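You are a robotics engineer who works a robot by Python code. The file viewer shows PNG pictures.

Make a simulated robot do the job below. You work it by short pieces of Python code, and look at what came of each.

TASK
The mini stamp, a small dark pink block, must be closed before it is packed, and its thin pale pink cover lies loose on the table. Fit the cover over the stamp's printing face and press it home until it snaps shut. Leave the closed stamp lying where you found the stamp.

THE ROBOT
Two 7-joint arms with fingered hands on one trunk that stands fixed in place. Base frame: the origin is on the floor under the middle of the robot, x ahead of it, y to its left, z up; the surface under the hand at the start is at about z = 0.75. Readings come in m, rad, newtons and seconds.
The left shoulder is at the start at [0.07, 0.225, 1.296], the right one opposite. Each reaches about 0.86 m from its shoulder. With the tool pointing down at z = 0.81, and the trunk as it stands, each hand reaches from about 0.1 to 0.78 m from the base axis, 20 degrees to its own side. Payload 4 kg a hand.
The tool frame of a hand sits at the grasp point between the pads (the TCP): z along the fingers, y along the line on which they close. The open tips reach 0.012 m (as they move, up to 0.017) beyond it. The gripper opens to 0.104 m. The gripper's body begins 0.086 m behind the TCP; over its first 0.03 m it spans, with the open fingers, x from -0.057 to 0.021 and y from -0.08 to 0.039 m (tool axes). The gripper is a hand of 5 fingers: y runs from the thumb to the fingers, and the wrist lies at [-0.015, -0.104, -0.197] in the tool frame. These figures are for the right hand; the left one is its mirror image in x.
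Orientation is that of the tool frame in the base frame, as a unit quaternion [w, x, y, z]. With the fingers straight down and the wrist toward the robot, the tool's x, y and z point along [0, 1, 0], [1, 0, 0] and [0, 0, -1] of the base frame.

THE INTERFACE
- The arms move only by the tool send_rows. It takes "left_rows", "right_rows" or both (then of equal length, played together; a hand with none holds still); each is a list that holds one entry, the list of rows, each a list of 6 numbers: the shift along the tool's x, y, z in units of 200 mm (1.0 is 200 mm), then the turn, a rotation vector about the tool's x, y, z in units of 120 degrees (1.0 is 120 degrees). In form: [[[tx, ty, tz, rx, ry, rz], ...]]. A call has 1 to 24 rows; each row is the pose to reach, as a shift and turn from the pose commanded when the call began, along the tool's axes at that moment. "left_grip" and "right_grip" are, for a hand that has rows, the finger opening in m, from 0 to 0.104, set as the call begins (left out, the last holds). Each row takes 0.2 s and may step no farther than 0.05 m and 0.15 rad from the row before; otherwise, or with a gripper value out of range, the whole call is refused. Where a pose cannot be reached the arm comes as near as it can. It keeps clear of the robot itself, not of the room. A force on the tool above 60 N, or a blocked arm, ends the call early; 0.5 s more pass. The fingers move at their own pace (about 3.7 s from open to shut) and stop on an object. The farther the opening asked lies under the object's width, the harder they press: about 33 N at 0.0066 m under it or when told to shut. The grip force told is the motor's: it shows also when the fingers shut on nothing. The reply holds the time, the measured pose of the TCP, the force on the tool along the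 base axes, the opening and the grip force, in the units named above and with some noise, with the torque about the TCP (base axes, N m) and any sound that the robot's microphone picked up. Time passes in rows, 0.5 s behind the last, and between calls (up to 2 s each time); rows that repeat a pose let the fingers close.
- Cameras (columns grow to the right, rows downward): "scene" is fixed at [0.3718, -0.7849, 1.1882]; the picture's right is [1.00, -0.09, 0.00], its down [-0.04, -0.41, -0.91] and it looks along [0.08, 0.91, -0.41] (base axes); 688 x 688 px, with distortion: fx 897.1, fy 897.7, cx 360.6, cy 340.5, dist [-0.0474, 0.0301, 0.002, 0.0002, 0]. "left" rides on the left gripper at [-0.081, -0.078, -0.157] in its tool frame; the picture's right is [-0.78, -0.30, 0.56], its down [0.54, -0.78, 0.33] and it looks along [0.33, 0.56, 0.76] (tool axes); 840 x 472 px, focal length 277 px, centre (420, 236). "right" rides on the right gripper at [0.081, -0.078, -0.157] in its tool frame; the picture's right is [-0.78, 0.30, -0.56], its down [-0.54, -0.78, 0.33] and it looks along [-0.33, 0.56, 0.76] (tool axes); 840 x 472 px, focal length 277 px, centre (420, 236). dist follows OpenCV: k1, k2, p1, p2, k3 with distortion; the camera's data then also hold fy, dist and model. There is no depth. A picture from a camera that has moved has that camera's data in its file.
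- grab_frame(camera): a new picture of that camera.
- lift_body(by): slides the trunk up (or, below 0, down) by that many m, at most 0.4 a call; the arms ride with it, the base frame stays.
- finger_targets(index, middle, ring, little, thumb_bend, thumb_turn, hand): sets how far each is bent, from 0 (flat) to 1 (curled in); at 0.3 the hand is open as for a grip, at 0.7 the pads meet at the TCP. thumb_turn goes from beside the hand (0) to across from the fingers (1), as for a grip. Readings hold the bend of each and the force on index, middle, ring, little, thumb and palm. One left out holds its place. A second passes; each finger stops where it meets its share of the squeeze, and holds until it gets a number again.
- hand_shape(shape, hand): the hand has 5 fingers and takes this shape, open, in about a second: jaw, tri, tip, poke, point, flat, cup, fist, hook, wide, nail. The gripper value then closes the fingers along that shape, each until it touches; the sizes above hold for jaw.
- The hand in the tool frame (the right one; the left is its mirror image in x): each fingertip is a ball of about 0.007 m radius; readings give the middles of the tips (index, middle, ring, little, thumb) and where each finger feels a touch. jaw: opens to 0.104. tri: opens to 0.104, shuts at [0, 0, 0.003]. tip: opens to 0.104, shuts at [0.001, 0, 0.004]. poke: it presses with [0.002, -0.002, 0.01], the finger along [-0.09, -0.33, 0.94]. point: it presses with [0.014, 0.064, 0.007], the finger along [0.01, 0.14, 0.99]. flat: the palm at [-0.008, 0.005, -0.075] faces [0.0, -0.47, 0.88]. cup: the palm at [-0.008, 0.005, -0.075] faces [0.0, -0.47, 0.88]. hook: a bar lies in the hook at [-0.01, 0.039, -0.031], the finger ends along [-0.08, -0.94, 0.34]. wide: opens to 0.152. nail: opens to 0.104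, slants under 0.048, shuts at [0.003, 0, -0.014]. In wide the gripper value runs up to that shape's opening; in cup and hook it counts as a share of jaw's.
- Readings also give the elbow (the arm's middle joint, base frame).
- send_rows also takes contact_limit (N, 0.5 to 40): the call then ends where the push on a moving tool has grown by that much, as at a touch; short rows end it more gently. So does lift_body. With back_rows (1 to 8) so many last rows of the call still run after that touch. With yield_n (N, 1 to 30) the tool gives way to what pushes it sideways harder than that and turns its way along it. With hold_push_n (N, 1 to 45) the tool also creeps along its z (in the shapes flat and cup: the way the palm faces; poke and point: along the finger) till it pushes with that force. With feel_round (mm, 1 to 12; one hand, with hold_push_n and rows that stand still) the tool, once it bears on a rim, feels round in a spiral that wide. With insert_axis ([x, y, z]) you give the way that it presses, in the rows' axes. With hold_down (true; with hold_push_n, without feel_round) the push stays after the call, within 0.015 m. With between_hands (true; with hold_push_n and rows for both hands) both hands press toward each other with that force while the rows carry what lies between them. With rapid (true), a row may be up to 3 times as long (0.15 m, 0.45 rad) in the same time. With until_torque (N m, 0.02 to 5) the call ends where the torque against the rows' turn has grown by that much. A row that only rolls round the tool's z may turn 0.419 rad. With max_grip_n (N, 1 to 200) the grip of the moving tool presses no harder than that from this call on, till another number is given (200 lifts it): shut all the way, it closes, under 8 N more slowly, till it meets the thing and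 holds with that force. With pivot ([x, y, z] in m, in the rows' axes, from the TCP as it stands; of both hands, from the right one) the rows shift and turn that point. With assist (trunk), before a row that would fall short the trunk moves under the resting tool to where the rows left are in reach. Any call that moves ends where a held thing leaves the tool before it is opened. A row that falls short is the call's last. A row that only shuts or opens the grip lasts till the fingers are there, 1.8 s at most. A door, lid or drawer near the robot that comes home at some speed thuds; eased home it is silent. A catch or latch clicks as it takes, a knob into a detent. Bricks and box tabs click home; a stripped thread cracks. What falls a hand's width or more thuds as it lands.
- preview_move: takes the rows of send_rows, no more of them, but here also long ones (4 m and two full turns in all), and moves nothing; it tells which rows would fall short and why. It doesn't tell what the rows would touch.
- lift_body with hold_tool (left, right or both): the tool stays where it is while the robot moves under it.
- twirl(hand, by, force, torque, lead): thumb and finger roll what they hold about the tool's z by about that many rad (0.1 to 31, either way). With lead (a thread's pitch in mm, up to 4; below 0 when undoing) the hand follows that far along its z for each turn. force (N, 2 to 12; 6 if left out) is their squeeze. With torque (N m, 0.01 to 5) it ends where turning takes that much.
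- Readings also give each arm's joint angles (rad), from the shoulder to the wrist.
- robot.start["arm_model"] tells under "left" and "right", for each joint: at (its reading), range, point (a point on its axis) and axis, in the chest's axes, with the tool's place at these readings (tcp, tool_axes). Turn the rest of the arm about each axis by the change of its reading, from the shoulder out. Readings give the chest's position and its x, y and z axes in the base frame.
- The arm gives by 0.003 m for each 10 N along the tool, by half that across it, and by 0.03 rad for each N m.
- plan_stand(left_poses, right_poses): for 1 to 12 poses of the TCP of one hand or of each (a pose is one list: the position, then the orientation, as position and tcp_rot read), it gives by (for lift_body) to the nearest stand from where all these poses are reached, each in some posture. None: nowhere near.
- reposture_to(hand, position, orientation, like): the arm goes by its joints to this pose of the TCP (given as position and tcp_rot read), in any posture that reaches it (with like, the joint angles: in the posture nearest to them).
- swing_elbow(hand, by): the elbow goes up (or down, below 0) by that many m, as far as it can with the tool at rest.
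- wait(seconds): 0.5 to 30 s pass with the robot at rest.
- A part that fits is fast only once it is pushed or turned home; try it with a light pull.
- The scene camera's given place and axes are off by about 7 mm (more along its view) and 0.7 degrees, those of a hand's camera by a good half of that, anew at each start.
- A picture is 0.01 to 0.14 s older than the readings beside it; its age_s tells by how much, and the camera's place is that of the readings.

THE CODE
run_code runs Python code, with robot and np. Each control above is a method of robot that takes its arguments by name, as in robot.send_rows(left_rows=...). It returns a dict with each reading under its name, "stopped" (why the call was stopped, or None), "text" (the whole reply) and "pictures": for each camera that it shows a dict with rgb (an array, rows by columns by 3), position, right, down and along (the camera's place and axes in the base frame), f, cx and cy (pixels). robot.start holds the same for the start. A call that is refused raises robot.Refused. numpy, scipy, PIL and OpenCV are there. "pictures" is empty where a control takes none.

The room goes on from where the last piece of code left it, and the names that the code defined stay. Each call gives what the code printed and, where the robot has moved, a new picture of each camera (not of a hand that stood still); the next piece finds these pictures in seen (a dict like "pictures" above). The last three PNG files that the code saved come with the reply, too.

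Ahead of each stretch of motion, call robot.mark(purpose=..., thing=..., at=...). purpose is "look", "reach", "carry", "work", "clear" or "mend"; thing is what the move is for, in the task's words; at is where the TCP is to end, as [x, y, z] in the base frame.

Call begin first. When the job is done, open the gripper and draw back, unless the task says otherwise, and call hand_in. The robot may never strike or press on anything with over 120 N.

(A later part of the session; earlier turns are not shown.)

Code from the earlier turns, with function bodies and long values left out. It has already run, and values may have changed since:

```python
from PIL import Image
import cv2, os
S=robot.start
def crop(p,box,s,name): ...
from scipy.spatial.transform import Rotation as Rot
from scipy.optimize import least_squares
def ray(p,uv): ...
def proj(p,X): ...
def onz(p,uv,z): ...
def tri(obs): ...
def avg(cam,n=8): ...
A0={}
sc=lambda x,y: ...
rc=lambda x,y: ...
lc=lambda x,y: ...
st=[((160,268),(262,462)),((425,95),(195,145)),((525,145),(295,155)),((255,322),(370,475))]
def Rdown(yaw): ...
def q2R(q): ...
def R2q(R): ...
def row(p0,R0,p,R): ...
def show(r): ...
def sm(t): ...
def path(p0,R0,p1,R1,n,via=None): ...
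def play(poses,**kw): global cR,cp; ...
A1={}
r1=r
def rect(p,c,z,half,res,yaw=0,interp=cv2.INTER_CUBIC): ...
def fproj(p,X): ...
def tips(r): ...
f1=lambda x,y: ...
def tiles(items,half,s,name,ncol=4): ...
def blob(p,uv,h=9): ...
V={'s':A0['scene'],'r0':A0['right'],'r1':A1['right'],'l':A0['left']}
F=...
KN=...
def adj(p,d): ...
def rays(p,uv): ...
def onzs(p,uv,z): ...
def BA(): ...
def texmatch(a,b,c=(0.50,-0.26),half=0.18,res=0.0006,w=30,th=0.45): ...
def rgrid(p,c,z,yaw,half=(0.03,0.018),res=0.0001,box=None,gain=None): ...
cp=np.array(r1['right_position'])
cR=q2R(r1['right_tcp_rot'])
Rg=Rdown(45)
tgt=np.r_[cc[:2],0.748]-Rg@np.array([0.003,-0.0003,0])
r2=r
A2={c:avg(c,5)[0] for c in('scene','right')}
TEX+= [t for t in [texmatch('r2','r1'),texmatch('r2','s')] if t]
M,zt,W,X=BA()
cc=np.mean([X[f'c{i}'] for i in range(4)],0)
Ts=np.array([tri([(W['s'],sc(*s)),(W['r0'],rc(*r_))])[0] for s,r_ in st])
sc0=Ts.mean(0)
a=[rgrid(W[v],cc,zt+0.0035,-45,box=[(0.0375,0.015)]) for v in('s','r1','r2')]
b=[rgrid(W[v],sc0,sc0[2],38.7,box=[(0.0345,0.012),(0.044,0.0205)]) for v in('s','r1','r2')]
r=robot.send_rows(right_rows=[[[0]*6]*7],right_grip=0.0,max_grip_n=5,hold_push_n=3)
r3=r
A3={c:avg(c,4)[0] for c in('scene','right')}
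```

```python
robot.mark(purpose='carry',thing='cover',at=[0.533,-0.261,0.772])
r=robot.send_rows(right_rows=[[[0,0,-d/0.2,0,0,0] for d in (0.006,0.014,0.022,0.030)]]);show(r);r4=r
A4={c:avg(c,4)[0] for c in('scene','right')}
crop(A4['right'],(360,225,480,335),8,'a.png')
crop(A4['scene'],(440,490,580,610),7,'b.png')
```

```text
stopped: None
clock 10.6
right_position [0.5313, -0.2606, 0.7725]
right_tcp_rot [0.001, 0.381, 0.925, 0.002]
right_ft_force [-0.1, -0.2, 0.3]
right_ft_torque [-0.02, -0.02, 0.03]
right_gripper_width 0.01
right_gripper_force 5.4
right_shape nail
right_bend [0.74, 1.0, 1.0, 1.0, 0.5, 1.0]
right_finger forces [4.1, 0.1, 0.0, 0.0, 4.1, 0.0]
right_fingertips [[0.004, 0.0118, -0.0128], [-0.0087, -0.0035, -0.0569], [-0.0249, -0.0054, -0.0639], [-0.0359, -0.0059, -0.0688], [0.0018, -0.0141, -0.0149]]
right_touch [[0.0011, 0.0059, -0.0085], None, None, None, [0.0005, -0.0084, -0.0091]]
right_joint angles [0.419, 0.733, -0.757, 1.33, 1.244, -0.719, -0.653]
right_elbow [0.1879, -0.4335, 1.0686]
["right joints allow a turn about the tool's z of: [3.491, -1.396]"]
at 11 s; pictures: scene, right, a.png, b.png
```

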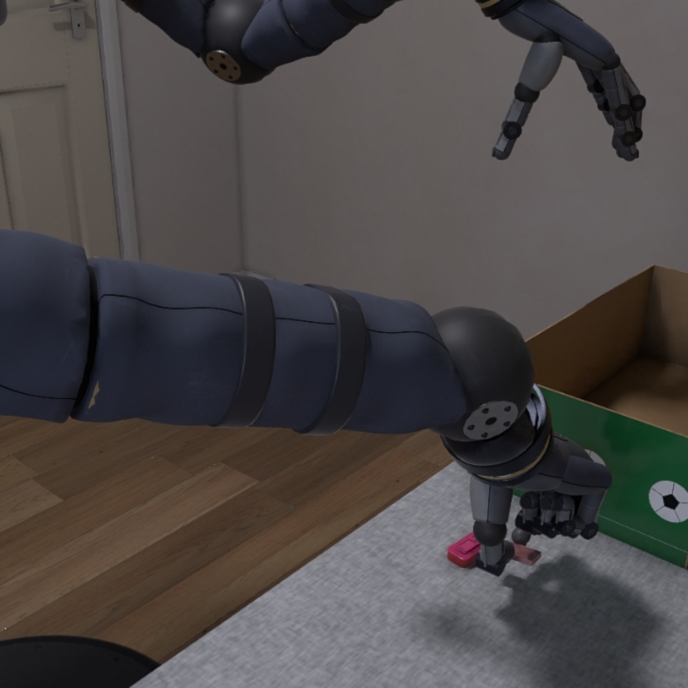

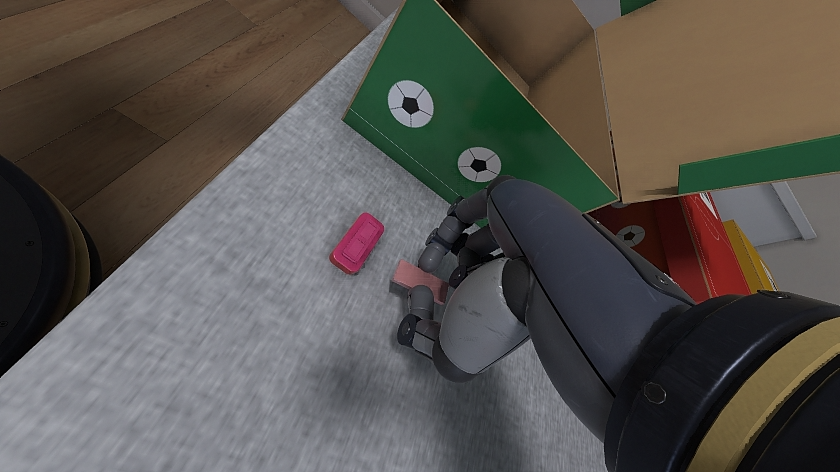

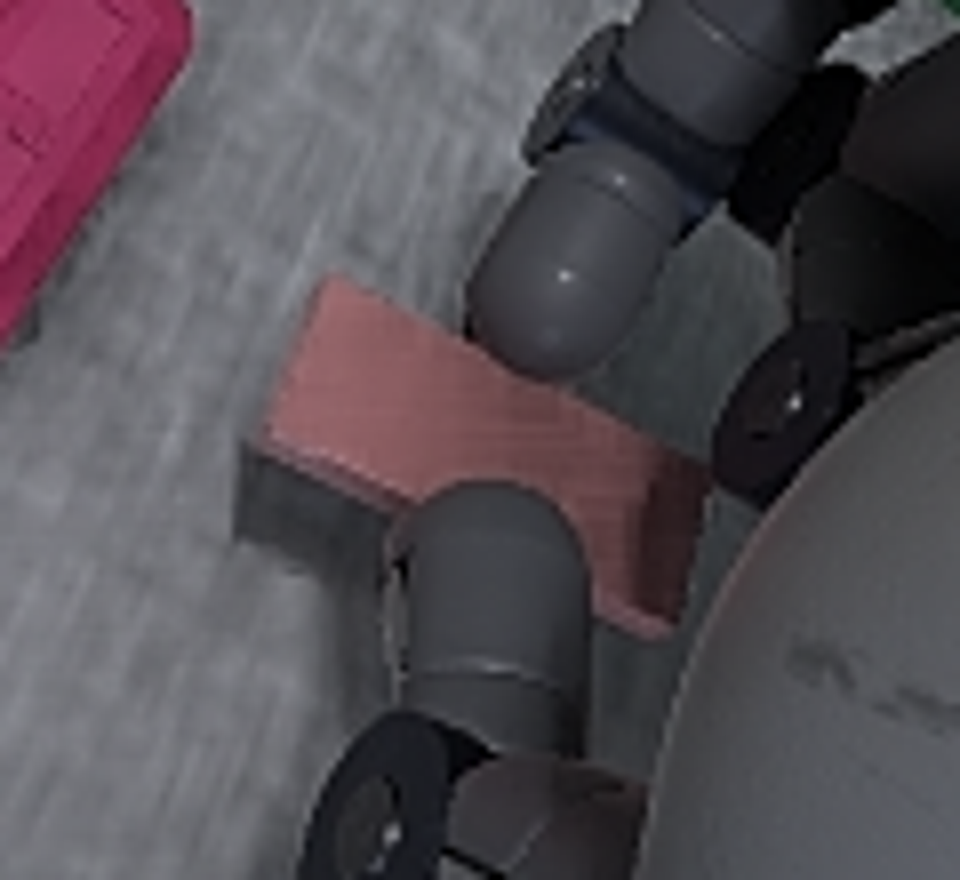

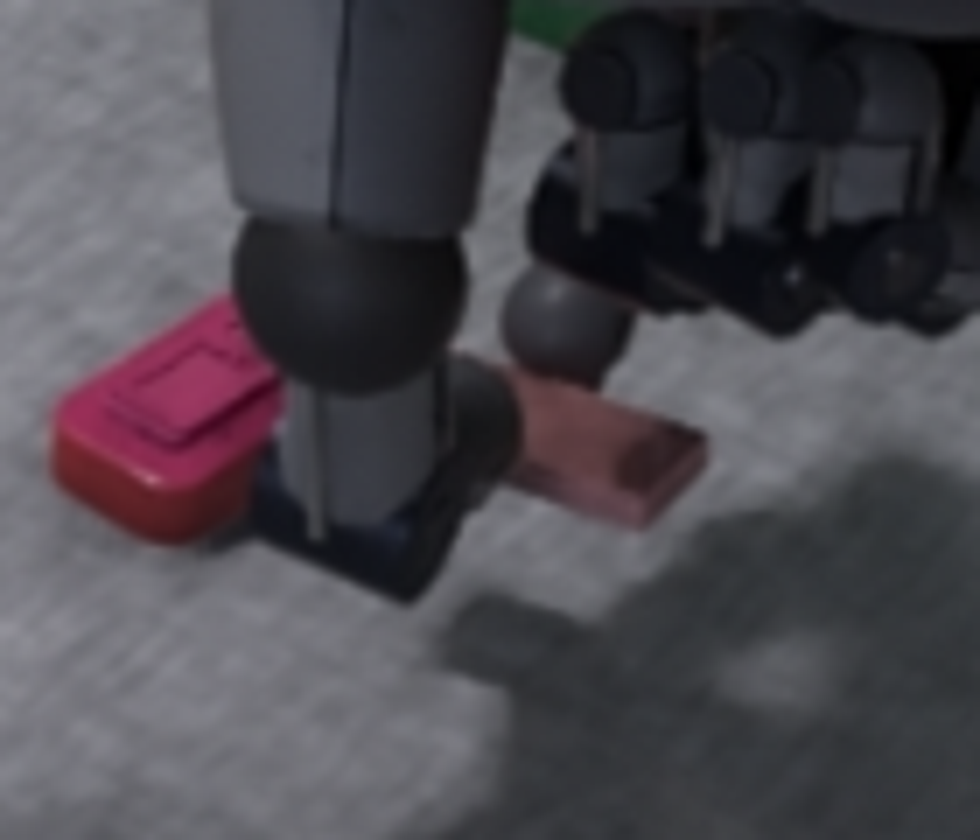

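```python
from scipy.ndimage import map_coordinates
from scipy.spatial import ConvexHull
def register(p,name,refs=('r1','s','r0')):
    W[name]=adj(p,M['r']);obs=[]
    for b in('b1','b2','b3'):
        uv=fproj(W[name],X[b])[0]
        if 20<uv[0]<820 and 20<uv[1]<452 and (X[b]-p['position'])@p['along']>0:
            try:
                q=blob(p,uv,15)
                if np.linalg.norm(uv-q)<1.8 and b!='b3': obs.append((X[b],q))
            except Exception as e: pass
    d=np.zeros(6)
    for k in range(2):
        T=[t for t in [texmatch(name,v,half=0.13,c=(0.51,-0.24)) for v in refs] if t]
        def res(d):
            w=adj(adj(p,d),M['r'])
            o=[d/np.r_[[.0006]*3,[.002]*3]]
            for a,b,ua,ub in T:o.append(((onzs(w,ua,zt)-onzs(W[b],ub,zt))[:,:2]/0.0003).ravel())
            for Xi,q in obs:o.append((fproj(w,Xi)[0]-q)/0.5)
            return np.concatenate(o)
        d=least_squares(res,d,x_scale=0.001,loss='soft_l1').x;W[name]=adj(adj(p,d),M['r'])
    print(name,d,len(obs));return W[name]
def scn(p):
    q=dict(W['s']);q['rgb']=p['rgb'];return q
w3=register(A3['right'],'r3');w4=register(A4['right'],'r4')
DIM=np.array([0.0375,0.015,0.0035])
SG=np.array([[a,b,c] for a in(-1,1) for b in(-1,1) for c in(-1,1)])
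def poseR(x): return Rot.from_euler('ZYX',x[3:6],degrees=True).as_matrix()
def corners(x,D=None): return x[:3]+(SG*(DIM if D is None else D)/2)@poseR(x).T
def edgeobs(p,x,D=None,rng=2.5):
    im=p['rgb'].astype(float);red=im[...,0]-im[...,1];lum=im.mean(2);mag=im[...,2]-im[...,1]
    uv=fproj(p,corners(x,D));h=list(ConvexHull(uv).vertices);out=[];c=uv.mean(0)
    for i,j in zip(h,h[1:]+h[:1]):
        L=np.linalg.norm(uv[j]-uv[i])
        if L<7: continue
        t=(uv[j]-uv[i])/L;n=np.array([t[1],-t[0]]);n*=np.sign(n@(uv[i]-c))
        for s in np.arange(2.5,L-2.4,1.0):
            k=np.arange(-rng-1,rng+1.01,0.25);P=uv[i]+t*s+k[:,None]*n
            g=lambda a:map_coordinates(a,[P[:,1]-.5,P[:,0]-.5],order=1)
            pr=g(red);a=pr[:6].mean();b=pr[-3:].mean()
            if a<18 or b>4 or a>85: continue
            th=(a+b)/2;ix=np.where((pr[:-1]>=th)&(pr[1:]<th))[0]
            if len(ix)!=1: continue
            ix=ix[0];kk=k[ix]+0.25*(pr[ix]-th)/(pr[ix]-pr[ix+1])
            out.append((i,j,uv[i]+t*s+kk*n))
    return out
def fitcov(views,x,fitD=False,it=4):
    x=np.array(x,float);D=DIM.copy()
    for _ in range(it):
        O=[[o for o in edgeobs(p,x,D) if not any(np.hypot(*(o[2]-np.array(m[:2])))<m[2] for m in masks)] for p,masks in views]
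        def res(y):
            o=[]
            for (p,_),ob in zip(views,O):
                uv=fproj(p,corners(y,y[6:9] if fitD else D))
                for i,j,q in ob:
                    t=uv[j]-uv[i];t/=np.linalg.norm(t);e=q-uv[i];o.append(t[0]*e[1]-t[1]*e[0])
            return np.array(o)
        s=least_squares(res,np.r_[x,D] if fitD else x,x_scale=np.r_[[.001]*3,[1]*3,[.001]*3*fitD],loss='cauchy',f_scale=0.4)
        x=s.x[:6]
        if fitD:D=s.x[6:]
    print('fit',x,D,'rms',np.sqrt(np.mean(s.fun**2)),[len(o) for o in O],'sd',0.4*np.sqrt(np.diag(np.linalg.pinv(s.jac.T@s.jac))))
    return x,D,O
def drawbox(p,xs,O=None,half=40,s=7):
    c=fproj(p,xs[0][0][:3])[0].astype(int);o=c-half
    im=np.array(Image.fromarray(p['rgb']).crop((*o,*(o+2*half))).resize((2*half*s,)*2,Image.BICUBIC));im=(255*(im/255.)**0.75).astype(np.uint8)
    for (x,D),col in zip(xs,[(0,255,255),(0,255,0),(255,255,255)]):
        uv=(fproj(p,corners(x,D))-o)*s
        for i in range(8):
            for j in range(i):
                if np.abs(SG[i]-SG[j]).sum()==2: cv2.line(im,tuple(int(v) for v in uv[i]),tuple(int(v) for v in uv[j]),col,1)
    for _,_,q in O or []: cv2.circle(im,tuple(int(v) for v in (q-o)*s),1,(255,255,0),-1)
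    return im
v0=[(W['s'],[]),(W['r0'],[]),(W['r1'],[(417,308,17)]),(W['r2'],[(417,308,15)])]
x0,D0,O=fitcov(v0,np.r_[cc[:2],zt+0.0018,-45,0,0],fitD=True)
Image.fromarray(np.hstack([drawbox(v0[i][0],[(x0,D0)],O[i]) for i in(0,3)])).save('a.png')
DIM=D0
v4=[(scn(A4['scene']),[(503,551,15),(521,536,12)]),(w4,[(421,297,15),(428,262,13)])]
x4,_,O=fitcov(v4,np.r_[0.5305,-0.260,0.781,-45,-12,0],it=6)
Image.fromarray(np.hstack([drawbox(v4[i][0],[(x4,DIM)],O[i]) for i in(0,1)])).save('b.png')
```

```text
r3 r1 27 0.9714003 [-1.0481 -0.6427  0.    ] [0.6145 0.5804 0.    ]
r3 s 26 0.95643175 [-1.0321 -0.6147  0.    ] [0.6135 0.5728 0.    ]
r3 r0 27 0.9490564 [-1.0406 -0.6505  0.    ] [0.6059 0.5772 0.    ]
r3 r1 27 0.9862133 [ 0.0084 -0.0002  0.    ] [0.0265 0.0319 0.    ]
r3 s 26 0.9734426 [-0.0004  0.0246  0.    ] [0.0409 0.0401 0.    ]
r3 r0 27 0.9558661 [ 0.0275 -0.0127  0.    ] [0.0411 0.0472 0.    ]
r3 [-0.0015  0.0006  0.0014 -0.0001 -0.0002 -0.0004] 0
r4 r1 33 0.97369766 [-1.0416 -0.1033  0.    ] [0.5739 0.4096 0.    ]
r4 s 30 0.95088834 [-0.9374 -0.033   0.    ] [0.4388 0.3853 0.    ]
r4 r0 31 0.9451145 [-0.9225 -0.0619  0.    ] [0.4392 0.3888 0.    ]
r4 r1 29 0.9906298 [ 0.0024 -0.0059  0.    ] [0.0446 0.0539 0.    ]
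r4 s 28 0.96918523 [-0.0018  0.0269  0.    ] [0.0322 0.03   0.    ]
r4 r0 29 0.9594061 [ 0.0222 -0.0076  0.    ] [0.0303 0.0411 0.    ]
r4 [-0.0013  0.0002  0.001  -0.     -0.0003 -0.0002] 0
fit [  0.5311  -0.2613   0.7512 -45.3903  -0.3485  -4.1133] [0.0358 0.0135 0.0051] rms 0.2074373018629351 [99, 39, 91, 92] sd [0.0001 0.0001 0.0001 0.3441 0.5006 2.275  0.0004 0.0002 0.0005]
fit [  0.5306  -0.2603   0.7789 -43.1928  -7.1095  -2.8095] [0.0358 0.0135 0.0051] rms 0.2388829519078563 [27, 62] sd [0.0003 0.0001 0.0003 0.9037 1.7623 1.0149]
at 11 s; pictures: a.png, b.png
```

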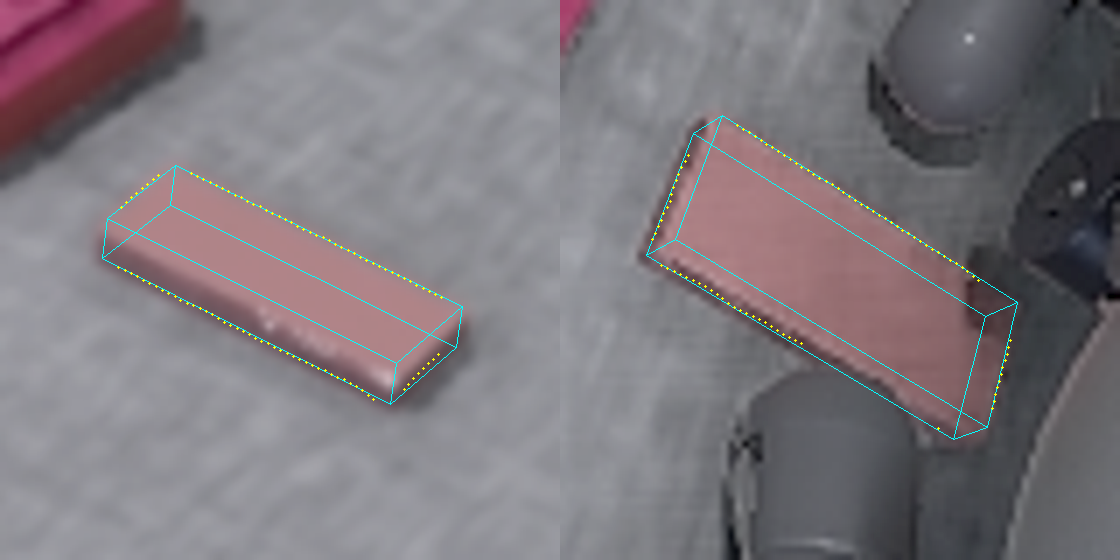

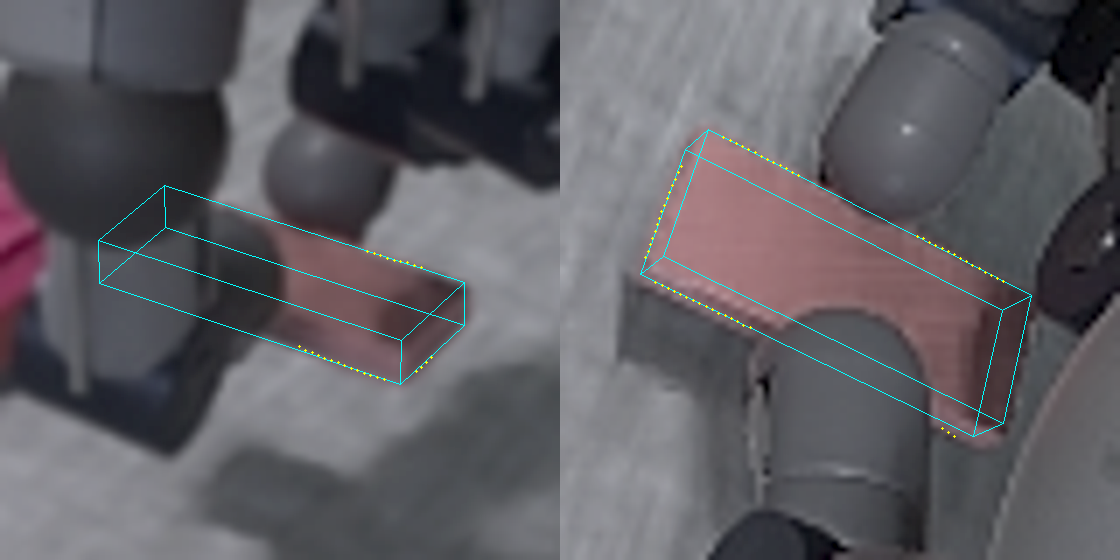

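```python
ZP=(0.7498,0.0005)
for nm,A in(('r3',A3),('r4',A4)):
    V[nm]=A['right']
    for b in('b1','b2'):
        uv=fproj(W[nm],X[b])[0];F[b][nm]=blob(V[nm],uv,16);print(uv,F[b][nm])
    TEX+=[t for t in [texmatch(nm,'r1'),texmatch(nm,'s')] if t]
M,zt,W,X=BA()
for f in F: print(f,X[f],{v:np.round(fproj(W[v],X[f])[0]-uv,1) for v,uv in F[f].items()})
for v,Xi,uv,s in KN:print(v,fproj(W[v],Xi)[0]-uv)
for a,b in(('r4','s'),('r4','r0'),('r3','r1')):texmatch(a,b)
```

```text
[432.9927  73.3094] (np.float64(432.96527497477297), np.float64(73.08896316851664))
[506.7211 144.2857] (np.float64(506.83762698886983), np.float64(144.07076361395383))
r3 r1 28 0.95992213 [-0.0955  0.0458  0.    ] [0.4189 0.2848 0.    ]
r3 s 25 0.94277954 [-0.0766  0.0175  0.    ] [0.2503 0.0623 0.    ]
[410.4682 105.6048] (np.float64(410.4744553277188), np.float64(105.48449743683632))
[478.8656 165.7711] (np.float64(478.9217471782127), np.float64(165.6014225432329))
r4 r1 36 0.9870069 [-0.1093 -0.0894  0.    ] [0.3427 0.3758 0.    ]
r4 s 29 0.96519727 [-0.0316  0.0324  0.    ] [0.0984 0.0605 0.    ]
cost 71.57153625117067 846 zt 0.7497560740509639 0.0004499156908152067
{'s': array([-0.0005, -0.0015,  0.004 ,  0.0002, -0.0025, -0.0101]), 'r': array([ 0.0011,  0.0009,  0.005 , -0.0062, -0.0048,  0.0029]), 'l': array([-0.0022, -0.0014,  0.0006,  0.0014, -0.0033, -0.0033])} [0.0007 0.0005 0.0006 0.0016 0.0014 0.0019]
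[[-0.     -0.      0.      0.     -0.     -0.0001]
 [ 0.0002 -0.0002  0.      0.0006  0.0002 -0.0005]
 [ 0.0006  0.0002 -0.     -0.0009  0.0012  0.0013]
 [-0.     -0.      0.      0.0001 -0.0001 -0.0001]
 [ 0.0002 -0.0004 -0.0014  0.0014  0.0004 -0.0006]
 [-0.0006  0.0002  0.0004 -0.0011 -0.001  -0.0001]
 [-0.0005  0.0001  0.0002 -0.0002 -0.001   0.0002]]
b1 [ 0.556  -0.1414  0.8027] {'s': array([-0. , -0.1]), 'r0': array([ 0., -0.]), 'r1': array([0.2, 0. ]), 'r2': array([-0. , -0.1]), 'r3': array([-0. ,  0.1]), 'r4': array([-0.1,  0. ])}
b2 [ 0.6047 -0.1901  0.8026] {'s': array([0., 0.]), 'r0': array([ 0., -0.]), 'r1': array([0.1, 0.1]), 'r2': array([ 0.1, -0.2]), 'r3': array([-0.1,  0. ]), 'r4': array([-0.,  0.])}
b3 [ 0.6534 -0.2388  0.8025] {'s': array([ 0., -0.]), 'r0': array([-0.,  0.])}
k1 [ 0.5308 -0.1159  0.8595] {'s': array([-0.2,  0.3]), 'r0': array([ 0.2, -0.6]), 'r1': array([0.2, 0.2]), 'l': array([-0.1,  0.4])}
k2 [ 0.5313 -0.1159  0.7501] {'s': array([0.1, 0.4]), 'r0': array([-0.6,  0. ]), 'r1': array([0.2, 0.1])}
k3 [ 0.6677 -0.2532  0.8597] {'r0': array([0.5, 0.5]), 'r1': array([-0. , -0.3]), 'l': array([-0.,  0.])}
k4 [0.7739 0.1251 0.8608] {'s': array([-0.2,  0.1]), 'l': array([-0.1, -0.2])}
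c0 [ 0.512  -0.2529  0.7535] {'s': array([-0.4,  0.2]), 'r0': array([ 0.3, -0.1]), 'r1': array([ 0.2, -0.2])}
c1 [ 0.5226 -0.2427  0.7541] {'s': array([-0.4,  0.2]), 'r0': array([ 0. , -0.3]), 'r1': array([ 0.3, -0.1])}
c2 [ 0.5489 -0.2685  0.7533] {'s': array([ 0.1, -0.1]), 'r0': array([-0.1,  0.4])}
c3 [ 0.5378 -0.279   0.7537] {'s': array([ 0.3, -0.2]), 'r0': array([-0.3,  0.2]), 'r1': array([-0.2,  0.2])}
r1 [3.3351 1.7443]
r1 [0.3227 1.9417]
r0 [-0.2097  0.4181]
s [1.668  2.8691]
s [1.2915 0.061 ]
s [-4.8996 -2.8328]
l [0.1252 0.2771]
r4 s 26 0.9731049 [0.0287 0.0294 0.    ] [0.0472 0.0623 0.    ]
r4 r0 35 0.94077736 [0.0567 0.0209 0.    ] [0.0525 0.0897 0.    ]
r3 r1 26 0.9741603 [-0.0679  0.0454  0.    ] [0.5534 0.3725 0.    ]
at 11 s; pictures: none, as the robot has not moved
```

```python
def edgeobs(p,x,D=None,rng=2.5):
    im=p['rgb'].astype(float);red=(im[...,0]-im[...,1])/(im.mean(2)+3)
    uv=fproj(p,corners(x,D));h=list(ConvexHull(uv).vertices);out=[];c=uv.mean(0)
    for i,j in zip(h,h[1:]+h[:1]):
        L=np.linalg.norm(uv[j]-uv[i])
        if L<7: continue
        t=(uv[j]-uv[i])/L;n=np.array([t[1],-t[0]]);n*=np.sign(n@(uv[i]-c))
        for s in np.arange(2.5,L-2.4,1.0):
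            k=np.arange(-rng-1,rng+1.01,0.25);P=uv[i]+t*s+k[:,None]*n
            pr=map_coordinates(red,[P[:,1]-.5,P[:,0]-.5],order=1);a=pr[:8].mean();b=pr[-3:].mean()
            if a<0.25 or a>0.62 or 0.06<b<0.8: continue
            th=(a+b)/2;ix=np.where((pr[:-1]-th)*(pr[1:]-th)<0)[0]
            if len(ix)!=1: continue
            ix=ix[0];kk=k[ix]+0.25*(pr[ix]-th)/(pr[ix]-pr[ix+1])
            out.append((i,j,uv[i]+t*s+kk*n))
    return out
DIM=np.array([0.0372,0.0146,0.0038])
v0=[(W['s'],[]),(W['r0'],[]),(W['r1'],[(417,308,17)]),(W['r2'],[(417,308,15)])]
x0,D0,O=fitcov(v0,np.r_[0.5303,-0.2608,zt+0.0018,-45,0,0],fitD=True)
x0,D0,O=fitcov(v0,np.r_[0.5303,-0.2608,zt+0.0018,-45,0,0])
Image.fromarray(np.hstack([drawbox(v0[i][0],[(x0,D0)],O[i]) for i in(0,3)])).save('a.png')
v3=[(scn(A3['scene']),[(501,582,15),(520,567,12)]),(W['r3'],[(421,297,15),(428,262,13)])]
x3,_,O=fitcov(v3,x0,it=6)
v4=[(scn(A4['scene']),[(503,551,14),(521,536,11)]),(W['r4'],[(421,297,14),(428,262,12)])]
x4,_,O=fitcov(v4,np.r_[0.5305,-0.260,0.780,-45,-12,0],it=6)
Image.fromarray(np.hstack([drawbox(v4[i][0],[(x4,DIM)],O[i]) for i in(0,1)])).save('b.png')
```

```text
fit [  0.5303  -0.2609   0.7522 -45.2755  -0.2402   0.0729] [0.0371 0.0146 0.0041] rms 0.1400625288058988 [103, 43, 97, 105] sd [0.0001 0.     0.0001 0.2312 0.3095 1.4961 0.0002 0.0001 0.0004]
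fit [  0.5303  -0.2609   0.7523 -45.2684  -0.2382   1.1614] [0.0372 0.0146 0.0038] rms 0.14320013082128297 [103, 43, 98, 107] sd [0.     0.     0.0001 0.21   0.2758 0.4428]
fit [  0.5308  -0.2603   0.7523 -45.5803  -0.0606   2.8113] [0.0372 0.0146 0.0038] rms 0.42678326503367825 [35, 80] sd [0.0001 0.0001 0.0002 0.3324 0.5154 1.1814]
fit [  0.5291  -0.2605   0.781  -42.5979  -4.8623  -2.2301] [0.0372 0.0146 0.0038] rms 0.2862842459199147 [39, 89] sd [0.0001 0.0001 0.0002 0.3726 0.6183 0.744 ]
at 11 s; pictures: a.png, b.png
```

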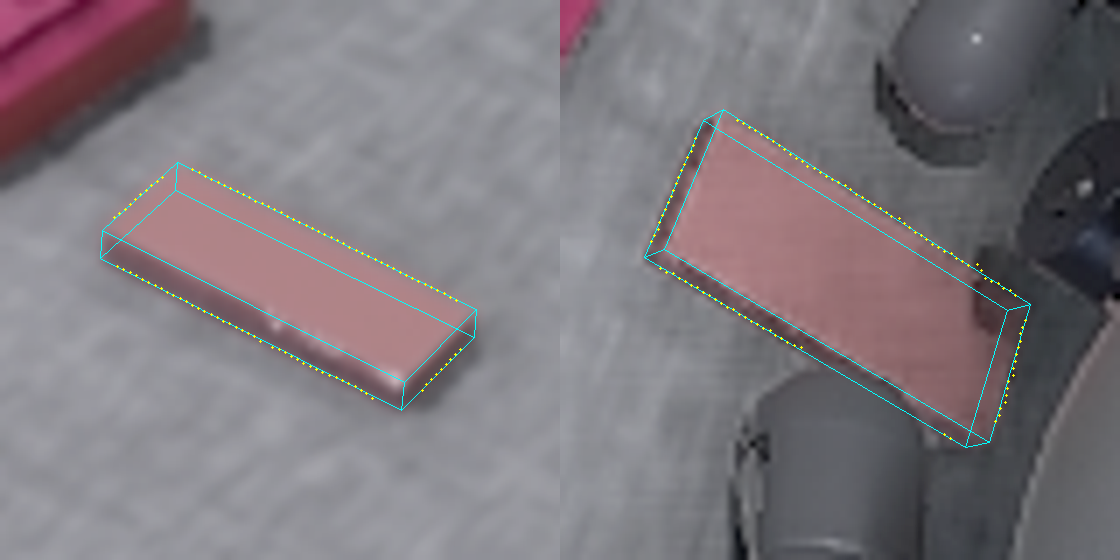

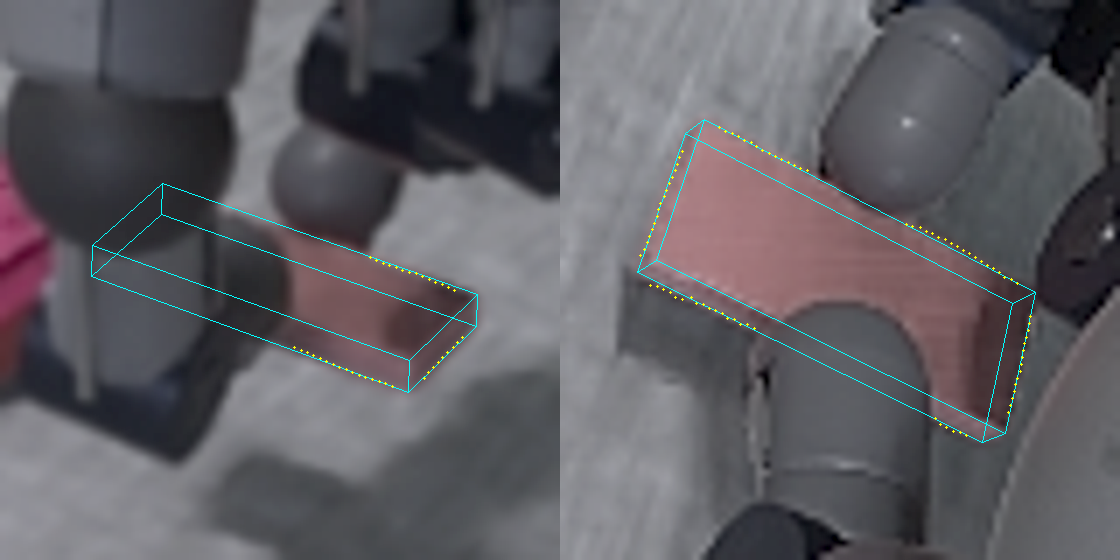

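```python
def camR(p):
    R=np.array([p['right'],p['down'],p['along']]).T;U,_,Wt=np.linalg.svd(R);return U@Wt
pm=[];Rm=[]
for rr_,p in((S,A0['right']),(r1,A1['right']),(r2,A2['right']),(r3,A3['right']),(r4,A4['right'])):
    Rt=q2R(rr_['right_tcp_rot']);pm.append(Rt.T@(p['position']-rr_['right_position']));Rm.append(Rt.T@camR(p));print(pm[-1])
pm=np.mean(pm,0);Rm=Rot.from_matrix(np.array(Rm)).mean().as_matrix()
def toolpose(w):
    Rn=camR(w)@Rot.from_rotvec(M['r'][3:]).as_matrix().T;pn=w['position']-Rn@M['r'][:3]
    Rt=Rn@Rm.T;return pn-Rt@pm,Rt
for v in('r2','r3','r4'):print(v,toolpose(W[v])[0])
pt,Rt=toolpose(W['r4']);print('cover in tool',Rt.T@(x4[:3]-pt))
Ts=np.array([tri([(W['s'],sc(*s)),(W['r0'],rc(*r_))])[0] for s,r_ in st]);sc0=Ts.mean(0);print(sc0)
b=[rgrid(W[v],sc0,sc0[2],38.7,box=[(0.034,0.012)]) for v in('s','r1','r2','l','r3','r4')]
Image.fromarray(np.hstack([np.vstack(b[:3]),np.vstack(b[3:])])).save('a.png')
b=[rgrid(W[v],sc0,sc0[2]-0.002,38.7,box=[(0.034,0.012),(0.044,0.0205)]) for v in('s','r1','r2','l','r3','r4')]
Image.fromarray(np.hstack([np.vstack(b[:3]),np.vstack(b[3:])])).save('b.png')
```

```text
[ 0.0814 -0.0789 -0.1576]
[ 0.0824 -0.0774 -0.156 ]
[ 0.0807 -0.0776 -0.1551]
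[ 0.0805 -0.0778 -0.1584]
[ 0.0804 -0.078  -0.1575]
r2 [ 0.5334 -0.2615  0.7472]
r3 [ 0.5327 -0.2614  0.7435]
r4 [ 0.5313 -0.2614  0.7725]
cover in tool [ 0.0022 -0.0009 -0.0085]
[ 0.5093 -0.2199  0.7605]
at 11 s; pictures: a.png, b.png
```

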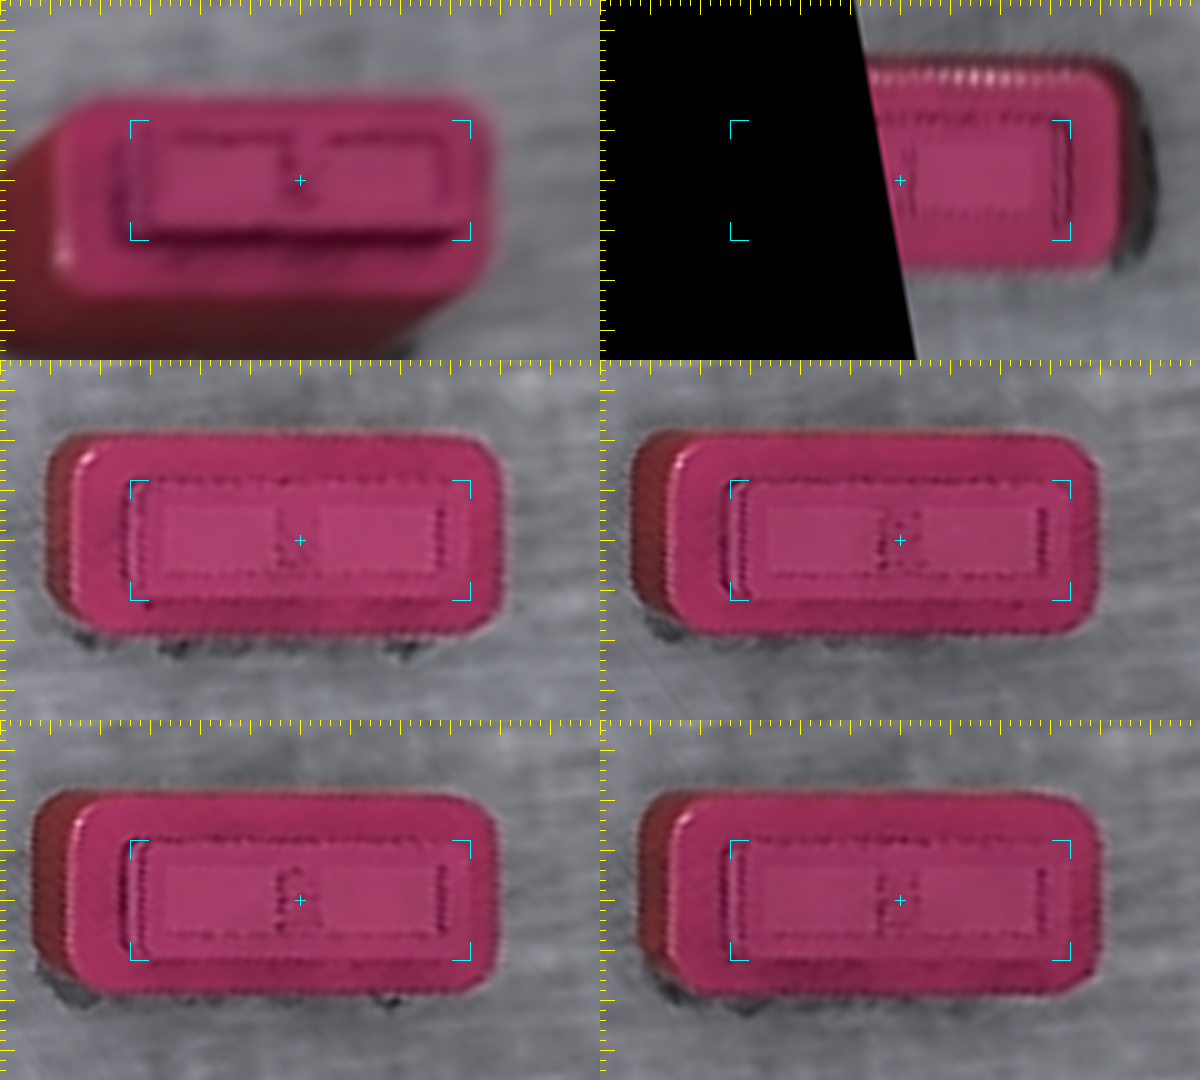

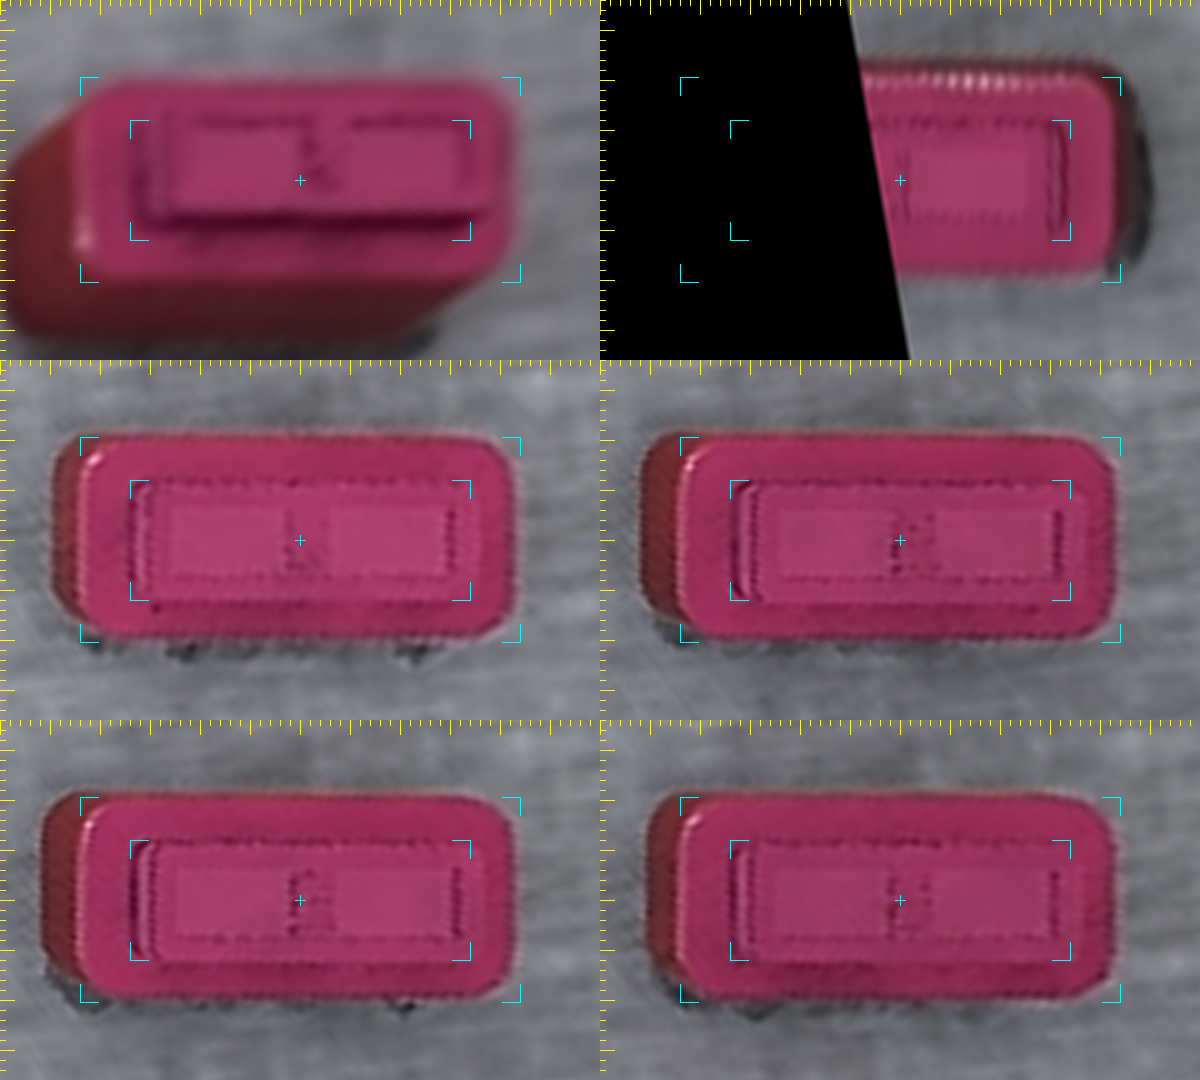

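```python
ST=np.array([0.5090,-0.2200]);SY=38.5;ZS=0.7585
def want(x,w,z,yaw=None):
    pt,Rt=toolpose(w)
    Rd=Rot.from_euler('Z',SY-180 if yaw is None else yaw,degrees=True).as_matrix()
    dR=Rd@poseR(x).T
    return np.r_[ST,z]+dR@(pt-x[:3]),dR@Rt
xe=x4.copy();xe[4]=-6;xe[5]=-1.5
cp,cR=toolpose(W['r4'])
p1,R1=want(xe,W['r4'],0.770);print(p1,R1)
ps=path(cp,cR,p1,R1,19,via=[p1[0],p1[1],0.778])
print(robot.preview_move(right_rows=[[row(cp,cR,p,R) for p,R in ps]])['text'])
print(np.array([p+R@pm for p,R in ps[8::2]]))
robot.mark(purpose='carry',thing='cover',at=[float(p1[0]),float(p1[1]),0.753])
r=play(ps);show(r);r5=r
A5={c:avg(c,5)[0] for c in('scene','right','left')}
crop(A5['right'],(360,225,480,335),8,'a.png')
crop(A5['scene'],(425,490,535,590),9,'b.png')
Image.fromarray(A5['left']['rgb']).save('c.png')
```

```text
[ 0.5086 -0.2217  0.7614] [[ 0.8003  0.5915  0.0985]
 [ 0.5905 -0.8059  0.0417]
 [ 0.104   0.0248 -0.9943]]
every row is in reach
right fingertips at the last pose, as now bent (base frame): [[0.519, -0.23, 0.775], [0.495, -0.227, 0.816], [0.48, -0.235, 0.822], [0.47, -0.241, 0.826], [0.501, -0.21, 0.776]]
[[ 0.4319 -0.1582  0.93  ]
 [ 0.4504 -0.1357  0.9292]
 [ 0.4721 -0.1223  0.9278]
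 [ 0.4922 -0.1172  0.926 ]
 [ 0.5066 -0.1169  0.9245]
 [ 0.512  -0.1175  0.9239]]
stopped: None
clock 14.8
right_position [0.5111, -0.2237, 0.7611]
right_tcp_rot [-0.003, 0.949, 0.312, 0.053]
right_ft_force [0.7, -0.5, -0.5]
right_ft_torque [0.01, 0.0, -0.01]
right_gripper_width 0.0099
right_gripper_force 4.8
right_shape nail
right_bend [0.74, 1.0, 1.0, 1.0, 0.5, 1.0]
right_finger forces [4.5, 0.1, 0.0, 0.0, 4.4, 0.0]
right_fingertips [[0.0029, 0.0117, -0.0141], [-0.0087, -0.0035, -0.0569], [-0.0249, -0.0054, -0.0639], [-0.0359, -0.0059, -0.0688], [0.0018, -0.0141, -0.0149]]
right_touch [[-0.0018, 0.0065, -0.0075], None, None, None, [-0.0004, -0.0092, -0.0098]]
right_joint angles [0.145, 0.204, -0.468, 1.513, -0.41, -1.358, 1.492]
right_elbow [0.1388, -0.2822, 0.9772]
["right joints allow a turn about the tool's z of: [2.269, -1.571]"]
at 15 s; pictures: scene, right, a.png, b.png, c.png
```

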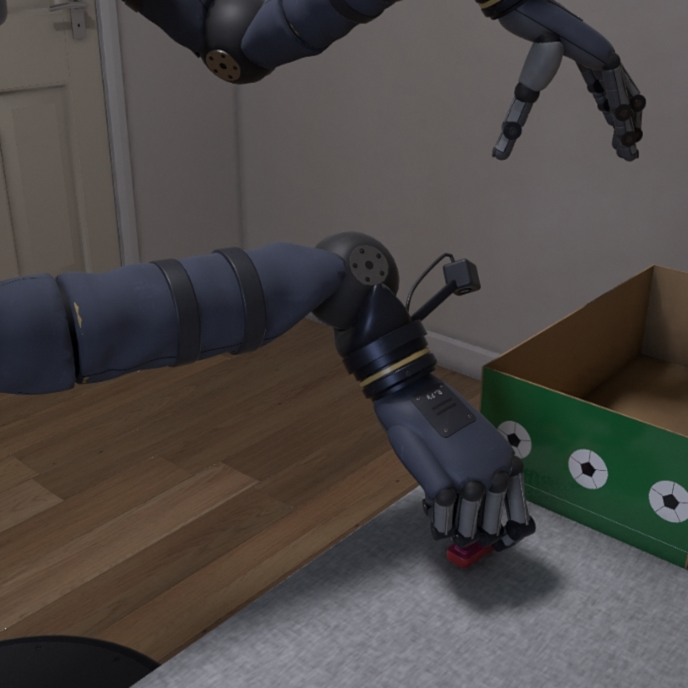

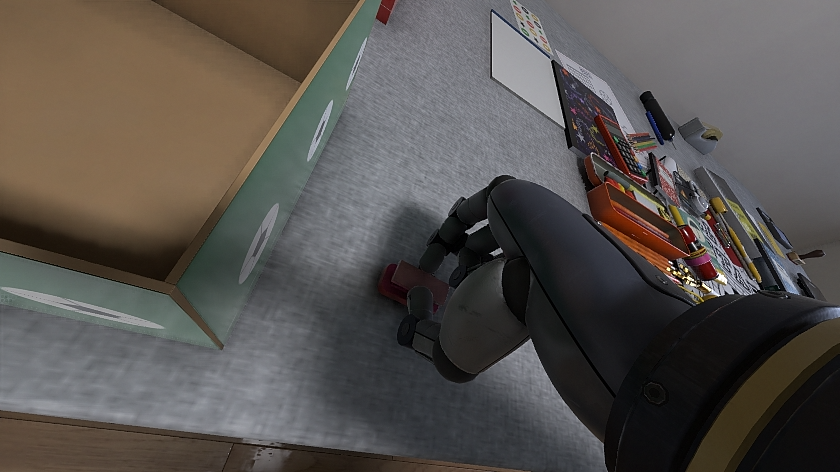

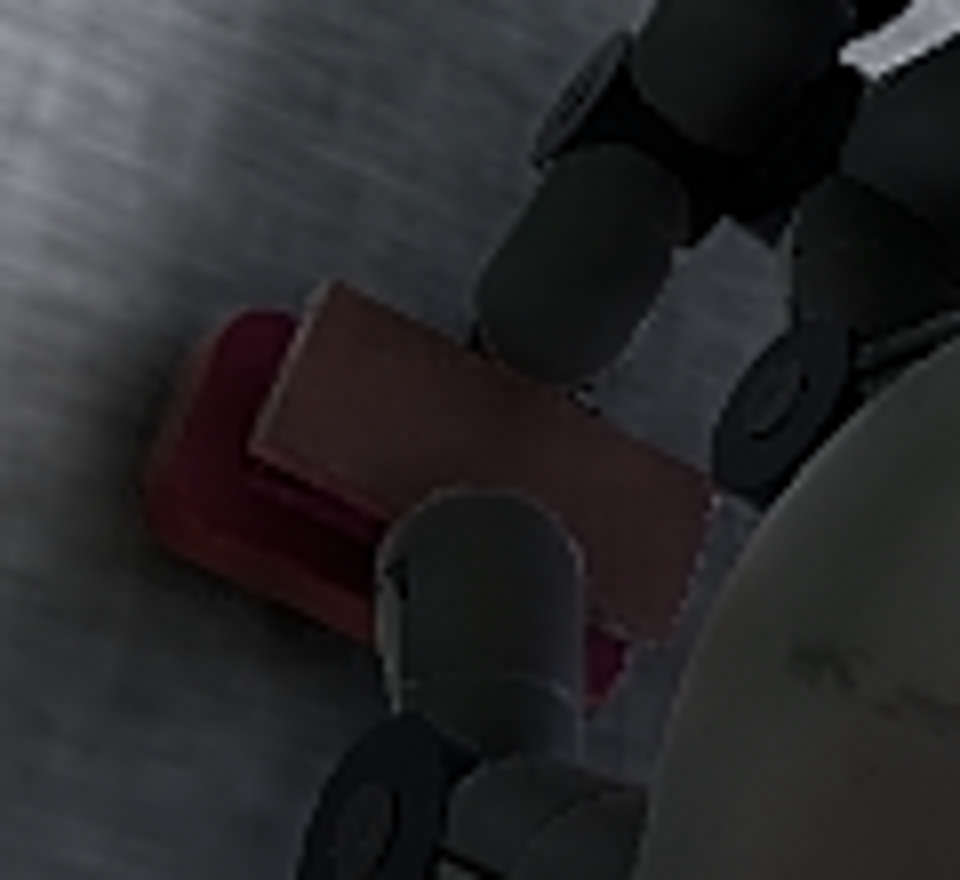

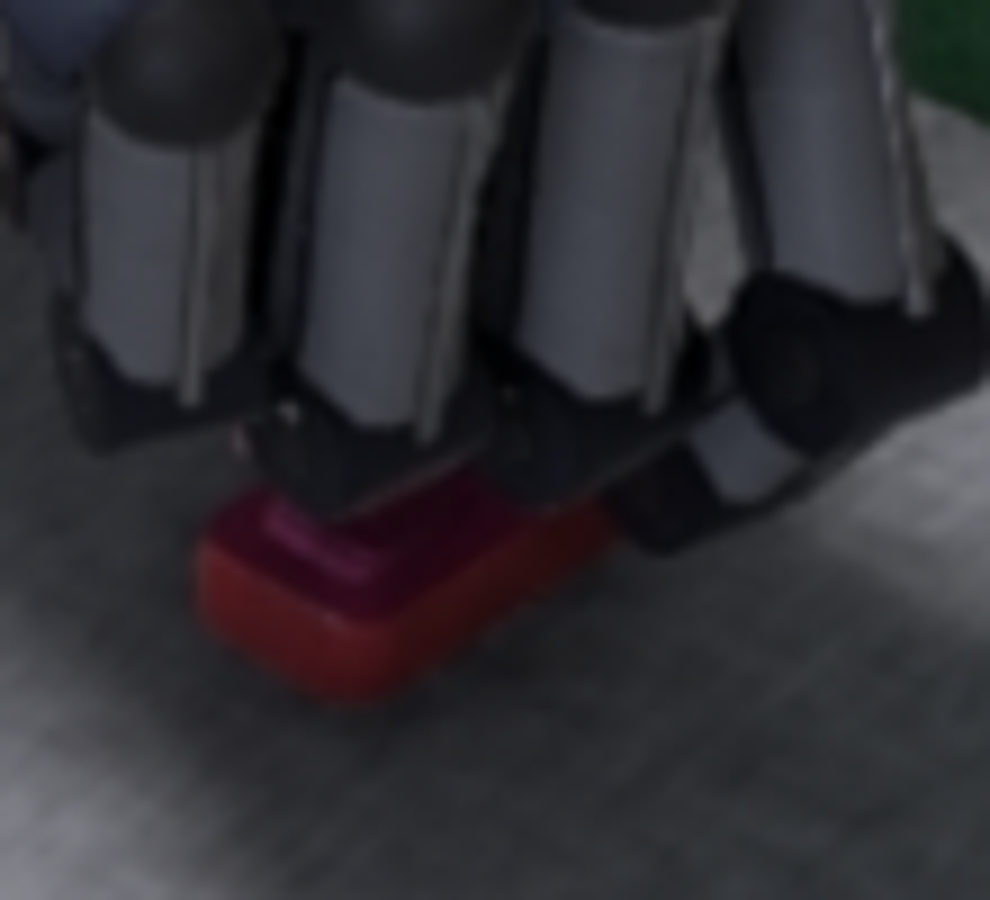

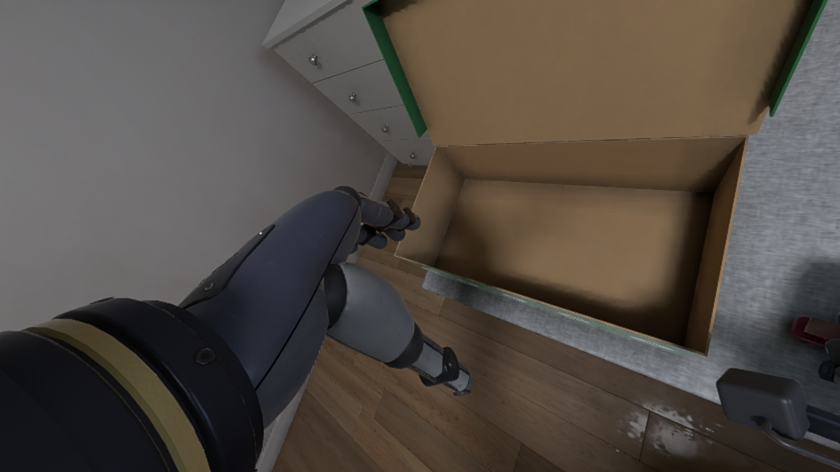

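```python
def avg(cam,n=8):
    fr=[robot.grab_frame(camera=cam)['pictures'][cam] for i in range(n)]
    q=dict(fr[-1]);q['flt']=np.mean([f['rgb'].astype(np.float32) for f in fr],0);q['rgb']=q['flt'].round().astype(np.uint8)
    for k in ['position','right','down','along']: q[k]=np.mean([f[k] for f in fr],0)
    return q,np.std([f['position'] for f in fr],0)
A5={}
for c in('scene','right','left'):
    A5[c],sd=avg(c,16);print(c,sd,A5[c]['position'])
def register(p,name,refs=('r1','s','r0'),m='r',c=(0.53,-0.25),half=0.17):
    W[name]=adj(p,M[m]);d=np.zeros(6)
    for k in range(3):
        T=[t for t in [texmatch(name,v,half=half,c=c,w=24) for v in refs] if t]
        def res(d):
            w=adj(adj(p,d),M[m])
            o=[d/np.r_[[.001]*3,[.002]*3]]
            for a,b,ua,ub in T:o.append(((onzs(w,ua,zt)-onzs(W[b],ub,zt))[:,:2]/0.0002).ravel())
            return np.concatenate(o)
        d=least_squares(res,d,x_scale=0.001,loss='soft_l1').x;W[name]=adj(adj(p,d),M[m])
    print(name,d);return W[name]
w5=register(A5['right'],'r5');print(toolpose(w5))
l5=register(A5['left'],'l5',refs=('l',),m='l',c=(0.56,-0.18),half=0.13)
def bright(p,g=0.6,top=110):
    q=dict(p);q['rgb']=(255*np.clip(p['flt']/top,0,1)**g).astype(np.uint8);return q
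def scn(p):
    q=dict(W['s']);q['rgb']=p['rgb'];q['flt']=p.get('flt');return q
def moved(x,wa,wb):
    Ra,Rb=camR(wa),camR(wb);dR=Rb@Ra.T
    return np.r_[wb['position']+dR@(x[:3]-wa['position']),Rot.from_matrix(dR@poseR(x)).as_euler('ZYX',degrees=True)]
xp=moved(xe,W['r4'],w5);print(xp)
BODY=(np.r_[ST,(ZS+zt)/2,SY,0,0],np.array([0.044,0.0205,ZS-zt]));BOSS=(np.r_[ST,ZS+0.001,SY,0,0],np.array([0.0335,0.0117,0.002]))
Image.fromarray(drawbox(bright(w5),[(xp,DIM),BODY,BOSS],half=45,s=12)).save('a.png')
crop(bright(w5),(370,245,460,325),12,'b.png')
Image.fromarray(np.hstack([drawbox(bright(l5),[(xp,DIM),BODY],half=45,s=7),drawbox(bright(scn(A5['scene'])),[(xp,DIM),BODY],half=45,s=7)])).save('c.png')
```

```text
scene [0. 0. 0.] [ 0.3718 -0.7849  1.1882]
right [0. 0. 0.] [ 0.5142 -0.1174  0.9232]
left [0. 0. 0.] [ 0.5467 -0.0663  1.1715]
r5 r1 14 0.8691215 [-1.9267  0.1091  0.    ] [0.2647 0.3377 0.    ]
r5 s 38 0.9317677 [-1.8937  0.2755  0.    ] [0.1984 0.1533 0.    ]
r5 r0 77 0.907204 [-1.8698  0.2708  0.    ] [0.0984 0.1019 0.    ]
r5 r1 15 0.84641206 [-0.147  -0.1219  0.    ] [0.1985 0.2665 0.    ]
r5 s 39 0.9263563 [-0.0124 -0.0194  0.    ] [0.1566 0.1305 0.    ]
r5 r0 79 0.9130565 [ 0.0334 -0.0186  0.    ] [0.0577 0.0709 0.    ]
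r5 r1 15 0.84591705 [-0.1503 -0.1157  0.    ] [0.2062 0.2567 0.    ]
r5 s 39 0.9266458 [-0.0373  0.0124  0.    ] [0.1605 0.1192 0.    ]
r5 r0 79 0.91338503 [0.0104 0.0148 0.    ] [0.0547 0.0622 0.    ]
r5 [0.0006 0.0019 0.0001 0.001  0.0003 0.0014]
(array([ 0.5092, -0.2222,  0.7607]), array([[ 0.8002,  0.5913,  0.0998],
       [ 0.5909, -0.8059,  0.0369],
       [ 0.1022,  0.0295, -0.9943]]))
l5 l 11 0.9846721 [ 0.0913 -0.0324  0.    ] [0.0302 0.0155 0.    ]
l5 l 11 0.9858917 [-0.0013  0.0174  0.    ] [0.0239 0.0254 0.    ]
l5 l 11 0.9859199 [0.0028 0.0003 0.    ] [0.0272 0.0247 0.    ]
l5 [-0.0001 -0.0001 -0.     -0.     -0.     -0.0001]
[   0.5095   -0.2205    0.7693 -141.5086   -0.1131    0.2662]
at 15 s; pictures: a.png, b.png, c.png
```

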